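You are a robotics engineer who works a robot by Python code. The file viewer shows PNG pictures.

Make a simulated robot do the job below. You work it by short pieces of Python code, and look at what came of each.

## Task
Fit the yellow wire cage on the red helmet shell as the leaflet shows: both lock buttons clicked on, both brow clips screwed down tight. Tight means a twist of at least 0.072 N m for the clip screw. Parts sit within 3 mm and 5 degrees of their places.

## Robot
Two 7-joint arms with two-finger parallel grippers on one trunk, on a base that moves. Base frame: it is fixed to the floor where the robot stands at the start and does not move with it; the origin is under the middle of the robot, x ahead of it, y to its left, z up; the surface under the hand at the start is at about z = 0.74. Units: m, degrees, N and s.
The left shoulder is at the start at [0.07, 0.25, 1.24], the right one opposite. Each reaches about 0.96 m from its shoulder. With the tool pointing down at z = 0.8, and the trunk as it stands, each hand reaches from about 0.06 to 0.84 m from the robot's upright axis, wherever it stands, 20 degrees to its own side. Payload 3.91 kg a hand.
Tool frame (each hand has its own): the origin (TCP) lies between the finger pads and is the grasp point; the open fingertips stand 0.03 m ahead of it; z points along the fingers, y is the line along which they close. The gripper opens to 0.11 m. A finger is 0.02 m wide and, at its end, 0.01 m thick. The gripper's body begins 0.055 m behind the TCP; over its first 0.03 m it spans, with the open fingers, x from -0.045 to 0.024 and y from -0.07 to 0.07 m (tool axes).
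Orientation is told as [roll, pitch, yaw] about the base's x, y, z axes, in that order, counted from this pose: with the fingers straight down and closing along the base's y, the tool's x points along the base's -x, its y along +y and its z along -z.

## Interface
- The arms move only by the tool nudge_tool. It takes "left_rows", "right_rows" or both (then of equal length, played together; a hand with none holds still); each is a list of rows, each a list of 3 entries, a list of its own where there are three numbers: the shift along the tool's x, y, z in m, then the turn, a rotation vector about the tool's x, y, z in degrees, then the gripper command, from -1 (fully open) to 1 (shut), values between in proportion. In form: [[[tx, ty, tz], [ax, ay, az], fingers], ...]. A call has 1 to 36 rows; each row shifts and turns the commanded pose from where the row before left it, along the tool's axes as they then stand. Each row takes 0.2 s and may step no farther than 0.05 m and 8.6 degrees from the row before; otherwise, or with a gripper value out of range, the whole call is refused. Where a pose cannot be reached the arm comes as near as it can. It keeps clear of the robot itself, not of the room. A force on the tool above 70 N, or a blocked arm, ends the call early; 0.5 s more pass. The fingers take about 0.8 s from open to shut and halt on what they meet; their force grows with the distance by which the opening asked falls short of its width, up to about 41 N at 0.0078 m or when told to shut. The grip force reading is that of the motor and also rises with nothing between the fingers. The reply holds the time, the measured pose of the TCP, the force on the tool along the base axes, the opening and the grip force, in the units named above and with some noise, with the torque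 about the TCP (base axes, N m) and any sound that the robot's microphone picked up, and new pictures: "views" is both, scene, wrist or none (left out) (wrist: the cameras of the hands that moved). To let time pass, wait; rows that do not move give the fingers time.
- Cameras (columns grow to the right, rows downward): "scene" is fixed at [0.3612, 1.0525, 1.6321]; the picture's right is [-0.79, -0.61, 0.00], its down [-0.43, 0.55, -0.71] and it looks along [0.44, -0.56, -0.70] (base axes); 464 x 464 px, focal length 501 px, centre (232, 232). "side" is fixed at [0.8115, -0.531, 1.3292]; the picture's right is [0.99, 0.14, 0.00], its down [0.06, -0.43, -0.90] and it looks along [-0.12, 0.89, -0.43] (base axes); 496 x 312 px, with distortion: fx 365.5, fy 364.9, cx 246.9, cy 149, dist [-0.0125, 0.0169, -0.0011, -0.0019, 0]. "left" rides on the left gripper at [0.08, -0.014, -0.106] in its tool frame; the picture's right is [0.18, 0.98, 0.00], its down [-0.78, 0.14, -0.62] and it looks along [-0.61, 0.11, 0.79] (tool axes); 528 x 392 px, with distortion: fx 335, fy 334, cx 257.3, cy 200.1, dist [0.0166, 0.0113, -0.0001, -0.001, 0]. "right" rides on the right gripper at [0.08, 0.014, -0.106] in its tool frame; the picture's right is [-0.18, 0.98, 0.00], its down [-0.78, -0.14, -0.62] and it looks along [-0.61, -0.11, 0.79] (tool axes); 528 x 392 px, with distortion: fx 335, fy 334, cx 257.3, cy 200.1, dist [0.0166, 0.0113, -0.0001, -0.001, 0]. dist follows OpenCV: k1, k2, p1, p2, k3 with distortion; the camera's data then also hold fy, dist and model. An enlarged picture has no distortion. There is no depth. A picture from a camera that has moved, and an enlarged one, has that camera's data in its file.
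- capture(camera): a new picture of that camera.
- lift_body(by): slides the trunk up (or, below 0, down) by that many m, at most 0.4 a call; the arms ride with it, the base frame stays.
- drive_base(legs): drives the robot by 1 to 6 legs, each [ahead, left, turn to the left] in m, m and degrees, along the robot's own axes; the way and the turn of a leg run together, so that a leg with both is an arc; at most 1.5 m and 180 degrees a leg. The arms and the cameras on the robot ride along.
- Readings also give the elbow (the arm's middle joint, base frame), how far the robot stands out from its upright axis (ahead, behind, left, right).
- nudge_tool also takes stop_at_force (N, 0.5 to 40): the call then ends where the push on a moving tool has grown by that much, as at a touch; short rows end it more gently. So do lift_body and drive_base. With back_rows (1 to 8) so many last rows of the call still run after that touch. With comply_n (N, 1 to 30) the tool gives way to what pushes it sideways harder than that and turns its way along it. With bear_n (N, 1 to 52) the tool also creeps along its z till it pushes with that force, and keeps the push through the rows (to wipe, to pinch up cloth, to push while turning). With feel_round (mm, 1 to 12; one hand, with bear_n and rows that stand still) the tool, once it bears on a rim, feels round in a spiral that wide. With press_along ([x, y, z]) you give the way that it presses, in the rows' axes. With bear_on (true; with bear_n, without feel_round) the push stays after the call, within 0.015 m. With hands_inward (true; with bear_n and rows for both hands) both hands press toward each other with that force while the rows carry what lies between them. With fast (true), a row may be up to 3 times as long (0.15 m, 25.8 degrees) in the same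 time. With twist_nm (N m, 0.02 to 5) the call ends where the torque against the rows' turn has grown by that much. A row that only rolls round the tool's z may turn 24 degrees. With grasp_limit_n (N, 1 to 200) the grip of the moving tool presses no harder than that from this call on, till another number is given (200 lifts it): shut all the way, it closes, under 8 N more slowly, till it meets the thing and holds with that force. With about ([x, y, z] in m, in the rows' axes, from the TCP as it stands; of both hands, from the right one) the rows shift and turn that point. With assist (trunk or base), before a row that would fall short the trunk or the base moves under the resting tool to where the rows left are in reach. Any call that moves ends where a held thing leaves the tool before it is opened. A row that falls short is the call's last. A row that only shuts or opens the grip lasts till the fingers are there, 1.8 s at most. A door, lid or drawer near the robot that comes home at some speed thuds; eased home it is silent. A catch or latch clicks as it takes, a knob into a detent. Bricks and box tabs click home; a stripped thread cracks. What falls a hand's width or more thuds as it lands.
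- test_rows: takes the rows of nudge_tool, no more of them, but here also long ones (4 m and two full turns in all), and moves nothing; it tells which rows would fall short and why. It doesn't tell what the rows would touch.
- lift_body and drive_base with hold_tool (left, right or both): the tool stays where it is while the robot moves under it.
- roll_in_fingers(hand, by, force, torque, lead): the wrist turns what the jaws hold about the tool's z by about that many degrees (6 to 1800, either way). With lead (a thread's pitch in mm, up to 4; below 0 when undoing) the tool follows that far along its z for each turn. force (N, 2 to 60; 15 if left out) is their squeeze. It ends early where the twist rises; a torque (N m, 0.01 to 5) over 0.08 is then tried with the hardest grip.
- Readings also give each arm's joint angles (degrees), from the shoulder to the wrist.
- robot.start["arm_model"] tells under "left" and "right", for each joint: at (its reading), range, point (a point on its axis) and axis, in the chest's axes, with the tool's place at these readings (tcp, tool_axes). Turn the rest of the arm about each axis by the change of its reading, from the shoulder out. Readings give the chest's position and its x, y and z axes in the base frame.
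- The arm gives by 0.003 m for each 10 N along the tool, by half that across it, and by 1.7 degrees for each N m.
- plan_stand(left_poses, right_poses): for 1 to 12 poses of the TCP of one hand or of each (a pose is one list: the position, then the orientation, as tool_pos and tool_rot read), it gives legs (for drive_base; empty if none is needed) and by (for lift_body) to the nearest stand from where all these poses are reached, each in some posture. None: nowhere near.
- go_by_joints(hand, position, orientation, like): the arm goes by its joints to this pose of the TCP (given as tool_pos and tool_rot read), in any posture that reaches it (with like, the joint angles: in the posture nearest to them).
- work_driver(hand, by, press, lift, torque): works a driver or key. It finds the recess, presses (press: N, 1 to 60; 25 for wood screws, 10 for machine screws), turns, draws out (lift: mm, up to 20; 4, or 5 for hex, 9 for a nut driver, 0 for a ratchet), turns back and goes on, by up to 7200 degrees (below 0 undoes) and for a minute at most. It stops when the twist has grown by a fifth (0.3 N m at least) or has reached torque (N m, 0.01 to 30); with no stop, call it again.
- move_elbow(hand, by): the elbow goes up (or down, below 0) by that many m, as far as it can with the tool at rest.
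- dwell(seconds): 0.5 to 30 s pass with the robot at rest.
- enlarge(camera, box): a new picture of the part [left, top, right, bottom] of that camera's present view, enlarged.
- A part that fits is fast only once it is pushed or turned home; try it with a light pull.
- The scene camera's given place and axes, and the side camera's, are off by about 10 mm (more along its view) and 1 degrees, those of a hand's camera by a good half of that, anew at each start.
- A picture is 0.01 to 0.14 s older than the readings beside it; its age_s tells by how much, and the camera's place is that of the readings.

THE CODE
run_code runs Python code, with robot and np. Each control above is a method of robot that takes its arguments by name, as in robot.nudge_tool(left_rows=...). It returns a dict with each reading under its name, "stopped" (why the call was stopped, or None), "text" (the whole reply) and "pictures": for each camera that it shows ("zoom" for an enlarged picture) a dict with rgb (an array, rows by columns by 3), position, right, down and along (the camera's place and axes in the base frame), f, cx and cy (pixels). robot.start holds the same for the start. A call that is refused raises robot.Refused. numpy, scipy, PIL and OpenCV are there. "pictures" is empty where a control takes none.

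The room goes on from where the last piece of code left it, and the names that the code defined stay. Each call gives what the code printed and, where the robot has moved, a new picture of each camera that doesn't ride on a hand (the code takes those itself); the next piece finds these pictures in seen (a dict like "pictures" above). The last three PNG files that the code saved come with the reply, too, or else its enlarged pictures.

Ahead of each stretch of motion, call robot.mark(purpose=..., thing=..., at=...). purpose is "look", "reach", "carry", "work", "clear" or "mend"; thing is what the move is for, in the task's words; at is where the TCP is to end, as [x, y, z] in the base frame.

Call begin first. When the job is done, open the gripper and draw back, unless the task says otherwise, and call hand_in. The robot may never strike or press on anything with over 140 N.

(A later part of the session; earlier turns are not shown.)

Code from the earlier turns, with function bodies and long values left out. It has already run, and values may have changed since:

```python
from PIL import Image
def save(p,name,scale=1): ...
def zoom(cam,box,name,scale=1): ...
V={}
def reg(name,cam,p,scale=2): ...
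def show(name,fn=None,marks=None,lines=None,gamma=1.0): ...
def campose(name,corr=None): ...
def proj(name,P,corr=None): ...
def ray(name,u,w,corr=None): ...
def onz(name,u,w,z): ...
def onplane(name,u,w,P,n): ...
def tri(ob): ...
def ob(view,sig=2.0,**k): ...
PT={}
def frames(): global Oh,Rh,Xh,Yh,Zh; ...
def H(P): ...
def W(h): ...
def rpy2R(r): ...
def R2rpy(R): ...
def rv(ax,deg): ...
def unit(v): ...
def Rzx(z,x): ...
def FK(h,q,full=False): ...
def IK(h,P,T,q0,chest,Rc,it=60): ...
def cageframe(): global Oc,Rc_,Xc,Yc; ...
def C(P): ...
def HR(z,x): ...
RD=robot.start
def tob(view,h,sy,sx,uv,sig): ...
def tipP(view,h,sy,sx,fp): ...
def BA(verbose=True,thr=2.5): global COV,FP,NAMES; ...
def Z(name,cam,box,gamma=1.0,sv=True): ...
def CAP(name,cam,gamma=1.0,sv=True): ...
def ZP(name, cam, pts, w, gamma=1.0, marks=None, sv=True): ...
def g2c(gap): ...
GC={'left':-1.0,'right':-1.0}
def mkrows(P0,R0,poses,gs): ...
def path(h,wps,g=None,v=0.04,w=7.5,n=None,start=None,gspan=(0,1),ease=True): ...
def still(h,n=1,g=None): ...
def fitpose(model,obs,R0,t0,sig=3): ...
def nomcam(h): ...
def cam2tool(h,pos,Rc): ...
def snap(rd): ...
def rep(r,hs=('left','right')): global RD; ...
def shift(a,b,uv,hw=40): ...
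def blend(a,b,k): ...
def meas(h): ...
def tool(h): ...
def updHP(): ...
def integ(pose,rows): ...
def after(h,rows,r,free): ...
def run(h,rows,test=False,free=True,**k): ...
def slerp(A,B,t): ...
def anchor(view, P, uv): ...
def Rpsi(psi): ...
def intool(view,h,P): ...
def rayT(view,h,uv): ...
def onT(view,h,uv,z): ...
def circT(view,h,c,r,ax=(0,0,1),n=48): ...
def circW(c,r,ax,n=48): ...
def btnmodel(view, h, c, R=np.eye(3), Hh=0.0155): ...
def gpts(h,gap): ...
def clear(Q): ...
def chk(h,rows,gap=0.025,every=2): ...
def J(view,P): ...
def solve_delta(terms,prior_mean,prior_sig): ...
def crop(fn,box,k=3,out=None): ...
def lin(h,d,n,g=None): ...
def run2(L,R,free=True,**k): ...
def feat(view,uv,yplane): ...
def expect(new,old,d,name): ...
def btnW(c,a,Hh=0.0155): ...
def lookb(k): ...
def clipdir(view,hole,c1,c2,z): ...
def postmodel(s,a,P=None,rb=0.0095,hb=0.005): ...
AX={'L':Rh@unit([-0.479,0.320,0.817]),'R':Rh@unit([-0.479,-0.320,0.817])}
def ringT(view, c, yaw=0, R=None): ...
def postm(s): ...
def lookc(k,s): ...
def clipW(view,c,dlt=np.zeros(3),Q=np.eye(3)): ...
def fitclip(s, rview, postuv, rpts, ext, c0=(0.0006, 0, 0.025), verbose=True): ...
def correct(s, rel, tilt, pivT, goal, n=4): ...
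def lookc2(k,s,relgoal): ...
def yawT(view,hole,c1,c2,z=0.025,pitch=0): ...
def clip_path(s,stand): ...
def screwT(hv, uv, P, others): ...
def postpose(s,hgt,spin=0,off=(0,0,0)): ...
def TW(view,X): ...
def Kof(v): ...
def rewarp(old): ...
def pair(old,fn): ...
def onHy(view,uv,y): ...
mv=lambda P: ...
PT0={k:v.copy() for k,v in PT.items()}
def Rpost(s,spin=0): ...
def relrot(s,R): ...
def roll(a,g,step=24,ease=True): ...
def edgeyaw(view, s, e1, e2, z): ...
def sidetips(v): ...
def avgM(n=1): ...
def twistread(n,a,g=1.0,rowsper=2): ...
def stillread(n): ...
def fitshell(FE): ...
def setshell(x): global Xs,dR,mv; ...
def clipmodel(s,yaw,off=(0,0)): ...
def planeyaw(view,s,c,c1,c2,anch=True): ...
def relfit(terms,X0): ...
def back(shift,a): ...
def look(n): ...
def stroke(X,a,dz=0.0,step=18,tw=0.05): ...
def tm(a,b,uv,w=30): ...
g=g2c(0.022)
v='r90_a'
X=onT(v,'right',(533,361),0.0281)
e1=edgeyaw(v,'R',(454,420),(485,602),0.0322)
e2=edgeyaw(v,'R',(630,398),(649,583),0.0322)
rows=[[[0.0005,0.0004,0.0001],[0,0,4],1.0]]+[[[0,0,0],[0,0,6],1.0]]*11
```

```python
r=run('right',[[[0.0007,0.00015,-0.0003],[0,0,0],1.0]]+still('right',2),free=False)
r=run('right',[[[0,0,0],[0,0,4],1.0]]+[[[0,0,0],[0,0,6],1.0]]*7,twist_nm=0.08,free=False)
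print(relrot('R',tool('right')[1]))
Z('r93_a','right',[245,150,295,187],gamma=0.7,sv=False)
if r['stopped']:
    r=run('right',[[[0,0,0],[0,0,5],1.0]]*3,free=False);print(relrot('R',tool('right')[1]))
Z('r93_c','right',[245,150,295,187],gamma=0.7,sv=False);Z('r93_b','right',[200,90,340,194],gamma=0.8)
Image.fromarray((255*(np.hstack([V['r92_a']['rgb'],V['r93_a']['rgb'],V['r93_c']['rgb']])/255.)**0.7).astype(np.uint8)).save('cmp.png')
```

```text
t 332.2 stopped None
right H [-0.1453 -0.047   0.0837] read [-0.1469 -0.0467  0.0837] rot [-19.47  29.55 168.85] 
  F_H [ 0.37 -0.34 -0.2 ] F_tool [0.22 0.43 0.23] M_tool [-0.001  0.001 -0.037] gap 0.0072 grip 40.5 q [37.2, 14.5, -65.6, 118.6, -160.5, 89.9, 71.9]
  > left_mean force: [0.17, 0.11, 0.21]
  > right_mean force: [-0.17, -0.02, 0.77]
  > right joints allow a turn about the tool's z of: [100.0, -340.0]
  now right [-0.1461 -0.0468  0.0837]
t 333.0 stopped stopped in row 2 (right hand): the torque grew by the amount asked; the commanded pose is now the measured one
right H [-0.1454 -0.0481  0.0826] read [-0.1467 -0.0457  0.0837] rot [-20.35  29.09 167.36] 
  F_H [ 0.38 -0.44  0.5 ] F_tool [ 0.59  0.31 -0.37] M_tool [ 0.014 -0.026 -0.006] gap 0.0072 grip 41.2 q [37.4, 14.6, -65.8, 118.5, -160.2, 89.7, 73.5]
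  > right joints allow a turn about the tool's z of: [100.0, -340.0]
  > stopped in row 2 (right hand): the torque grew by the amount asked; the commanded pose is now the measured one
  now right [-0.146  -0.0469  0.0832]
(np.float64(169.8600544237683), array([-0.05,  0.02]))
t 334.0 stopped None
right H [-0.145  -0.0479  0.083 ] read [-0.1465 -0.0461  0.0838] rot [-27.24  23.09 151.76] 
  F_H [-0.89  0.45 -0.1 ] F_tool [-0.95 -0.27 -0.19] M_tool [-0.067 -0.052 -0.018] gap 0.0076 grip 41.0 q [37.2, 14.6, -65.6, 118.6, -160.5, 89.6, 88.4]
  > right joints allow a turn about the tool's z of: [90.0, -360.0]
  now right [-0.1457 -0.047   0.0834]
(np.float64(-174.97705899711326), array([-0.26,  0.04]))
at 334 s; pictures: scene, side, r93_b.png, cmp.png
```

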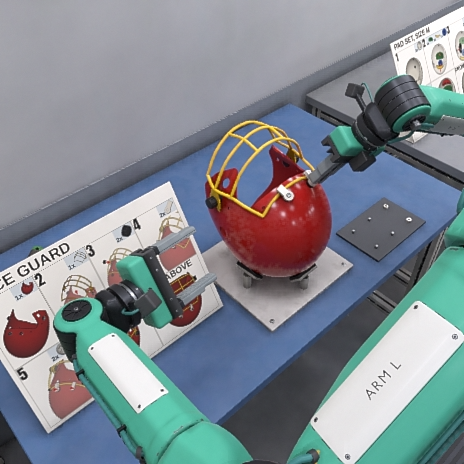

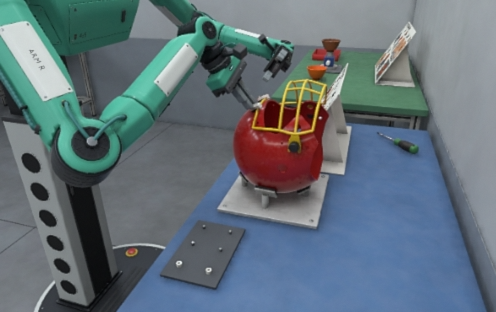

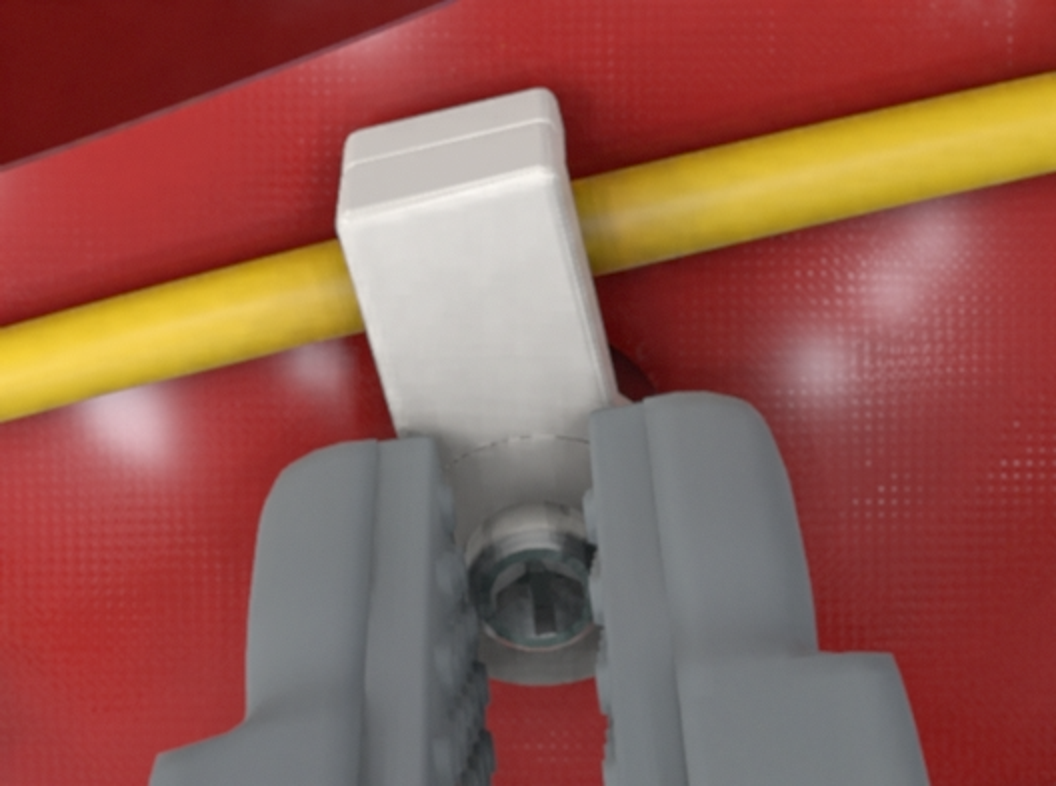

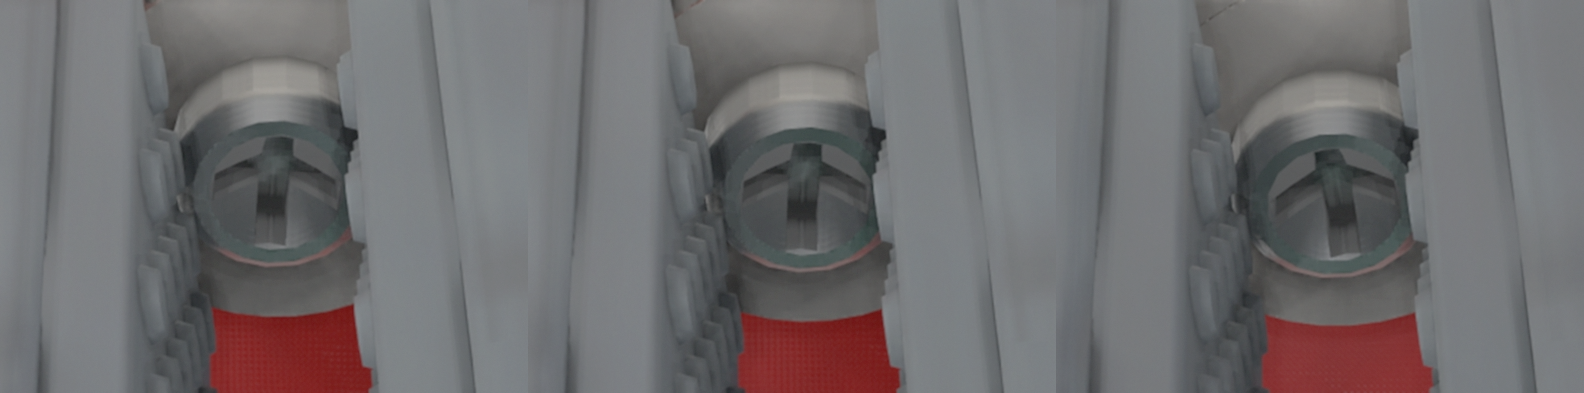

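```python
p,R=tool('right');end=p+AX['R']*0.11+Rh@np.array([-0.02,-0.02,-0.02])
GC['right']=g2c(0.02)
rows=still('right',1)+path('right',[(p+AX['R']*0.02,R),(p+AX['R']*0.06,R),(end,R)],g=-1.0,gspan=(0.25,1.0),v=0.03)
chk('right',rows,0.06);t=robot.test_rows(right_rows=rows);print(t['text'])
if 'every row is in reach' in t['text']:
    robot.mark(purpose='clear',thing='helmet',at=[float(x) for x in end])
    r=run('right',rows)
    ZP('s94','scene',[PT0['poL'],PT0['poR']],80)
    ZP('d94','side',[W([-0.04,0,0.02])],130)
    ZP('l94_c','left',[PT['poL'],PT['poR']],110,gamma=0.8)
```

```text
0 [-0.146 -0.047  0.083] hand: shell,cage,leaf,table [0.017 0.025 0.248 0.252] forearm [0.187 0.19  0.405 0.298] q [  45.   18.  -73.  118. -156.   86.   96.]
2 [-0.157 -0.055  0.104] hand: shell,cage,leaf,table [0.041 0.049 0.269 0.273] forearm [0.212 0.212 0.427 0.366] q [  58.   21.  -84.  121. -149.   83.  108.]
4 [-0.181 -0.072  0.139] hand: shell,cage,leaf,table [0.086 0.093 0.309 0.307] forearm [0.258 0.255 0.468 0.427] q [  68.   23.  -90.  128. -144.   83.  117.]
6 [-0.21  -0.097  0.153] hand: shell,cage,leaf,table [0.119 0.127 0.349 0.321] forearm [0.295 0.294 0.509 0.466] q [  74.   25.  -95.  135. -142.   83.  124.]
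7 [-0.217 -0.103  0.154] hand: shell,cage,leaf,table [0.125 0.134 0.358 0.322] forearm [0.302 0.302 0.518 0.473] q [  76.   26.  -97.  136. -142.   83.  126.]
every row is in reach
t 336.3 stopped None
right H [-0.2173 -0.1044  0.1521] read [-0.2174 -0.1031  0.1535] rot [-27.28  23.25 151.68] 
  F_H [ 0.05 -0.3   0.6 ] F_tool [ 0.37  0.01 -0.56] M_tool [ 0.025  0.021 -0.047] gap 0.1102 grip 0.1 q [50.5, 23.3, -74.3, 137.3, -150.4, 97.9, 106.0]
  > right joints allow a turn about the tool's z of: [90.0, -320.0]
  meas-cmd mm (H) [-0.01 -0.72 -0.87] deg [ 0.06 -0.16 -0.04]
  now right [-0.2174 -0.1033  0.1534]
at 336 s; pictures: scene, side, s94.png, d94.png, l94_c.png
```

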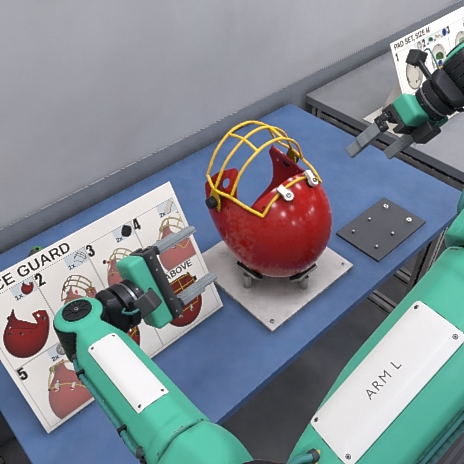

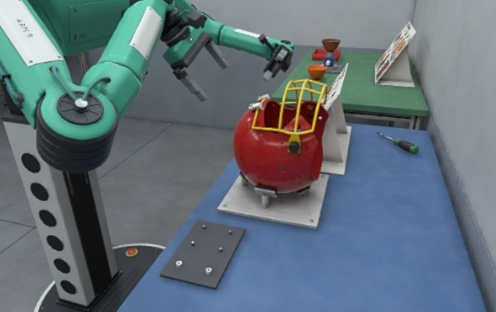

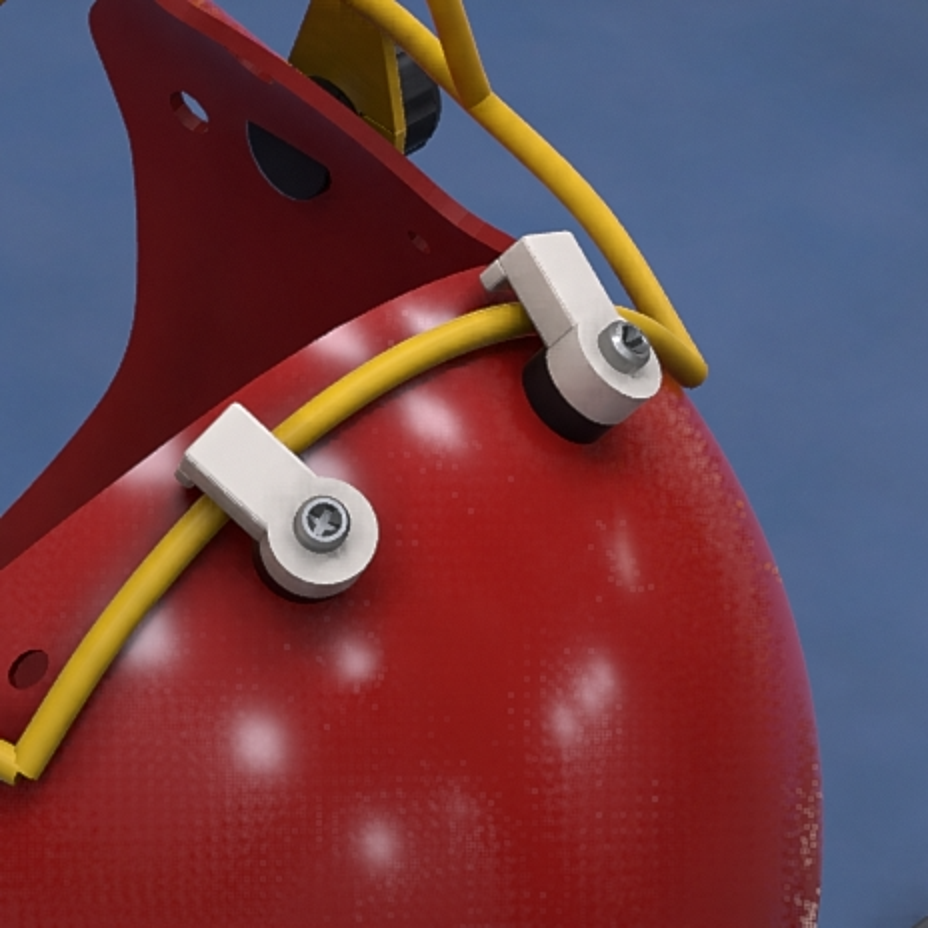

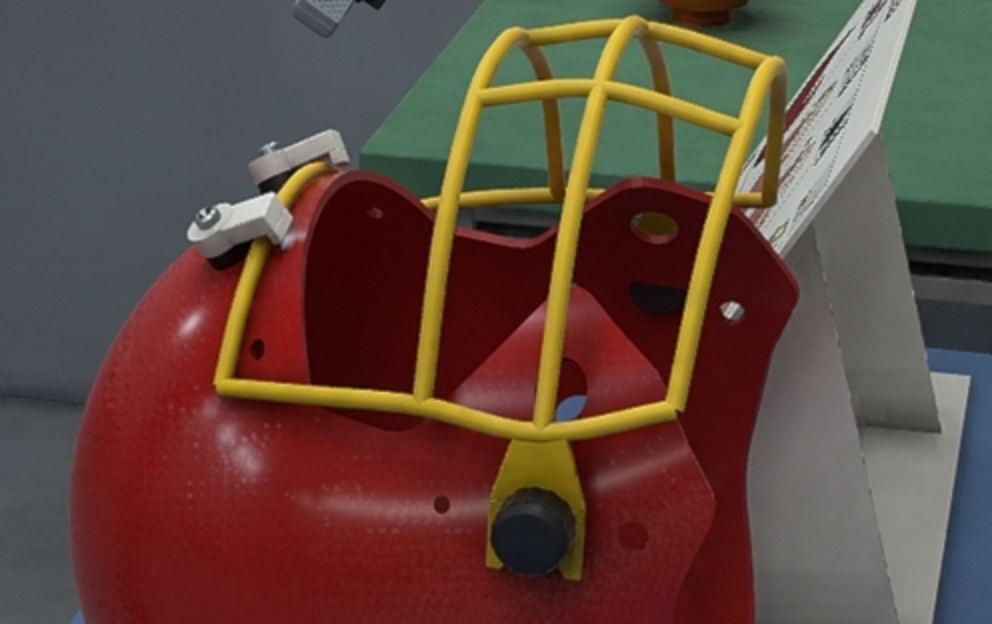

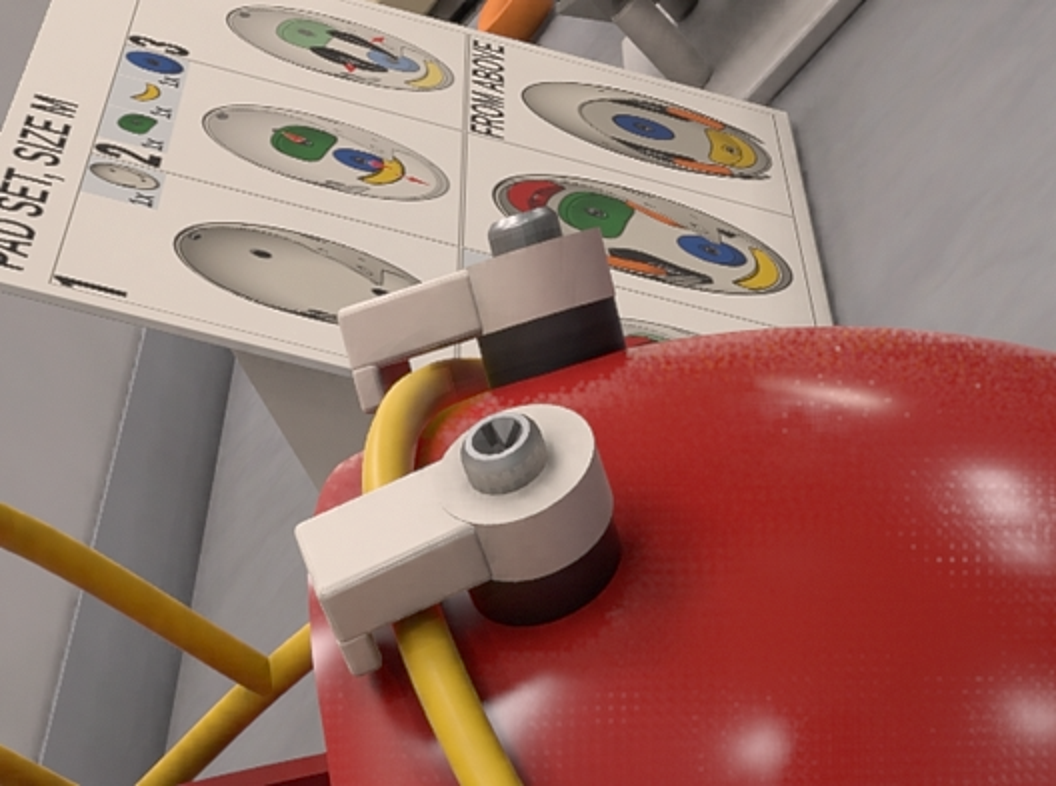

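```python
ZP('r94_a','right',[PT['poL'],PT['poR']],200,sv=False);show('r94_a',lines=clipmodel('L',0)+clipmodel('R',0),gamma=0.9)
ZP('s94L','scene',[PT['poL']-Rpost('L')[:,0]*0.008],26,sv=False)
ZP('s94bL','scene',[PT['stL']],40,sv=False);ZP('s94bR','scene',[PT['stR']],40,sv=False)
Image.fromarray(np.vstack([np.hstack([V['s75L']['rgb'],V['s94L']['rgb']]),np.hstack([V['s94bL']['rgb'],V['s94bR']['rgb']])])).save('cmp.png')
CAP('s94f','scene')
print('left gap',RD['left_finger_gap'],'left F',RD['left_force'],'right F',RD['right_force'])
```

```text
left gap 0.0751 left F [0.6, 0.6, 1.0] right F [0.0, -0.3, 0.6]
at 336 s; pictures: r94_a.png, cmp.png, s94f.png
```

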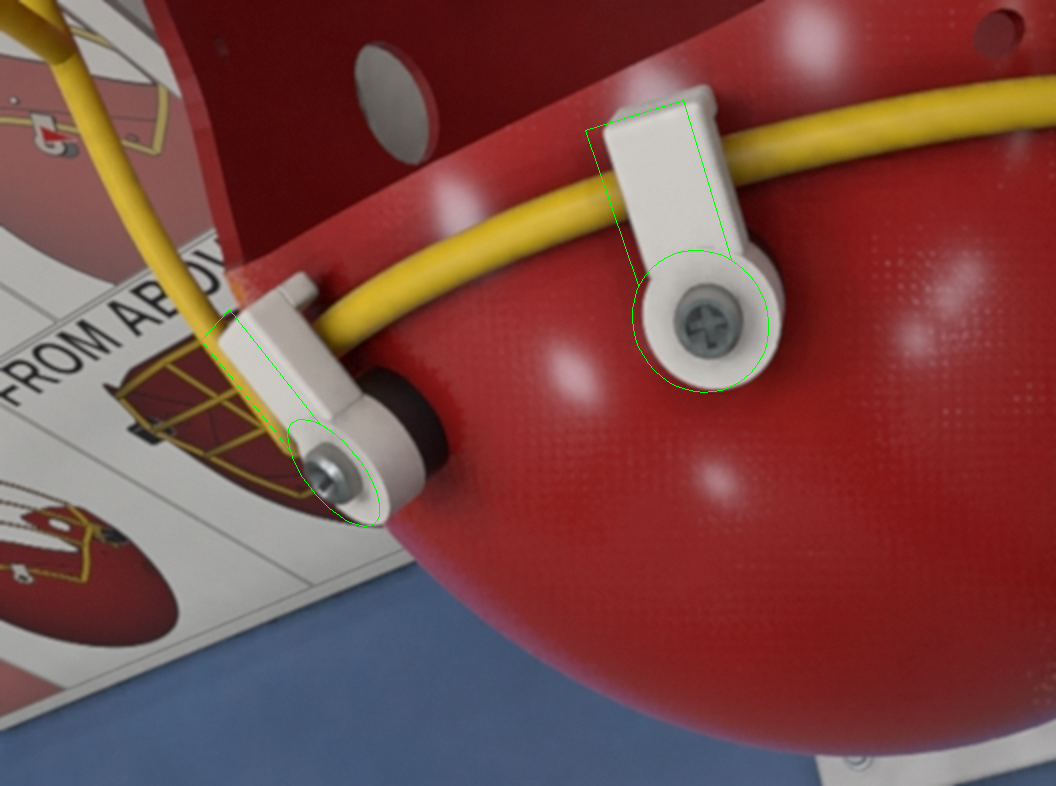

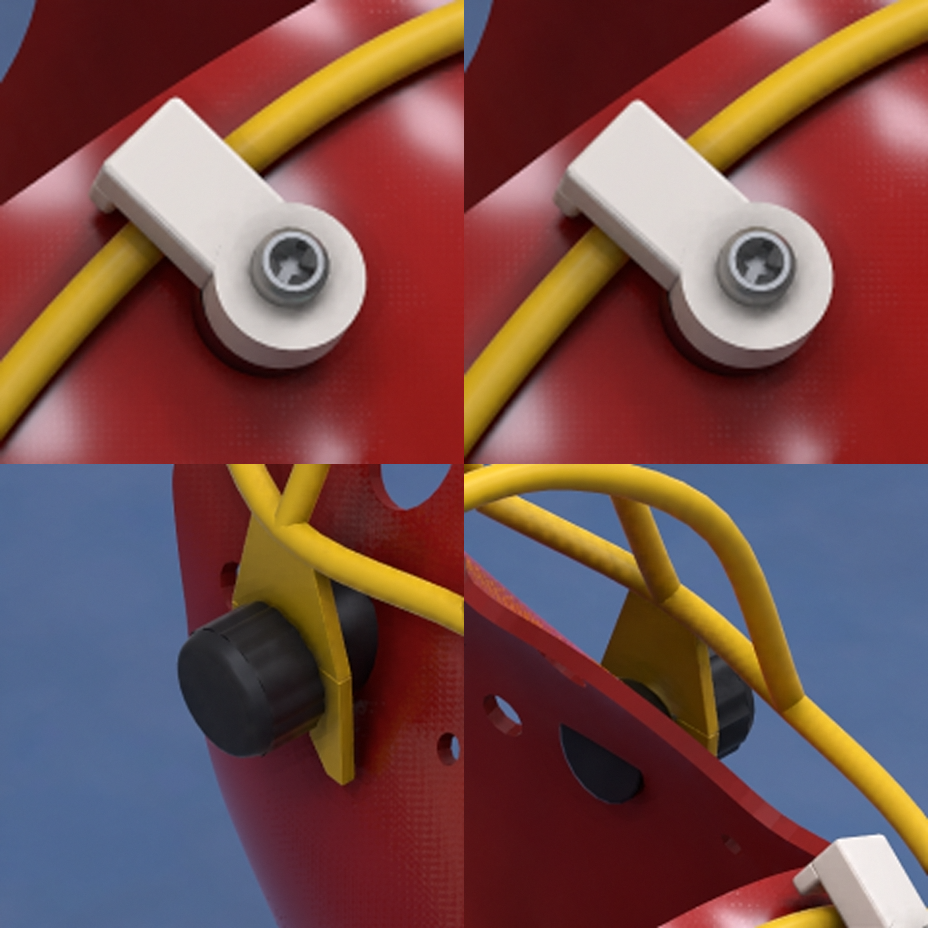

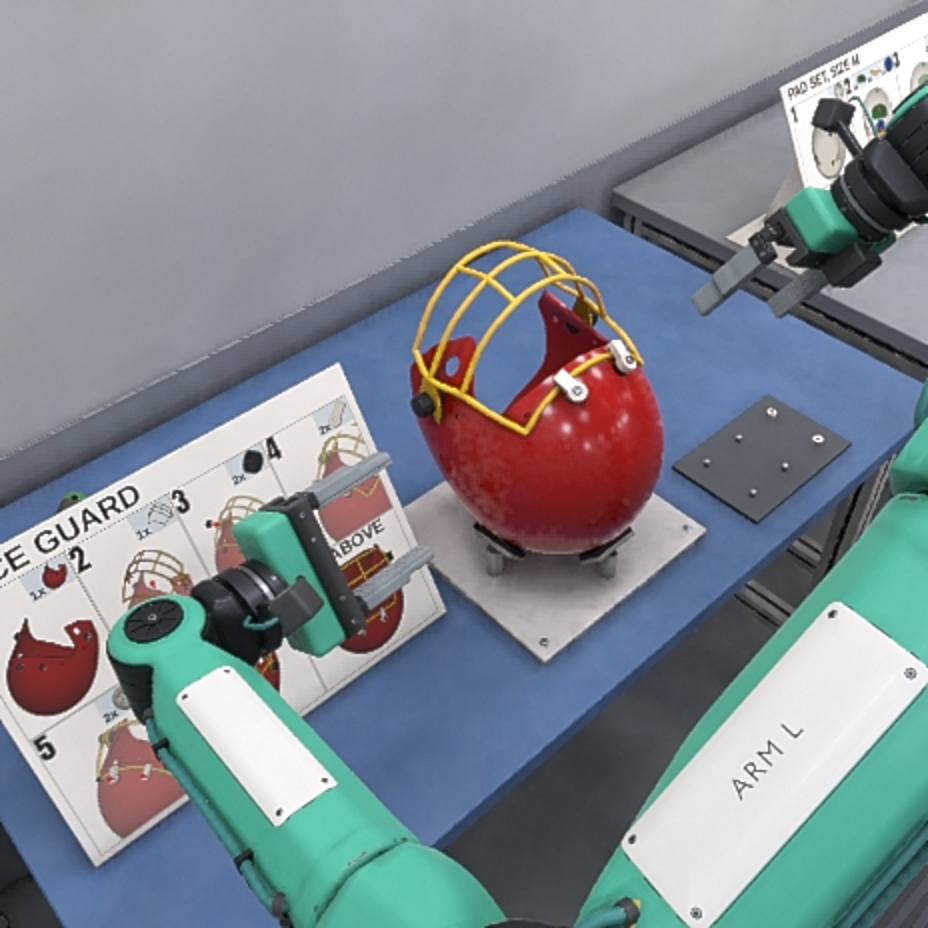

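Request:
hand_in()

```text
Handed in.
```

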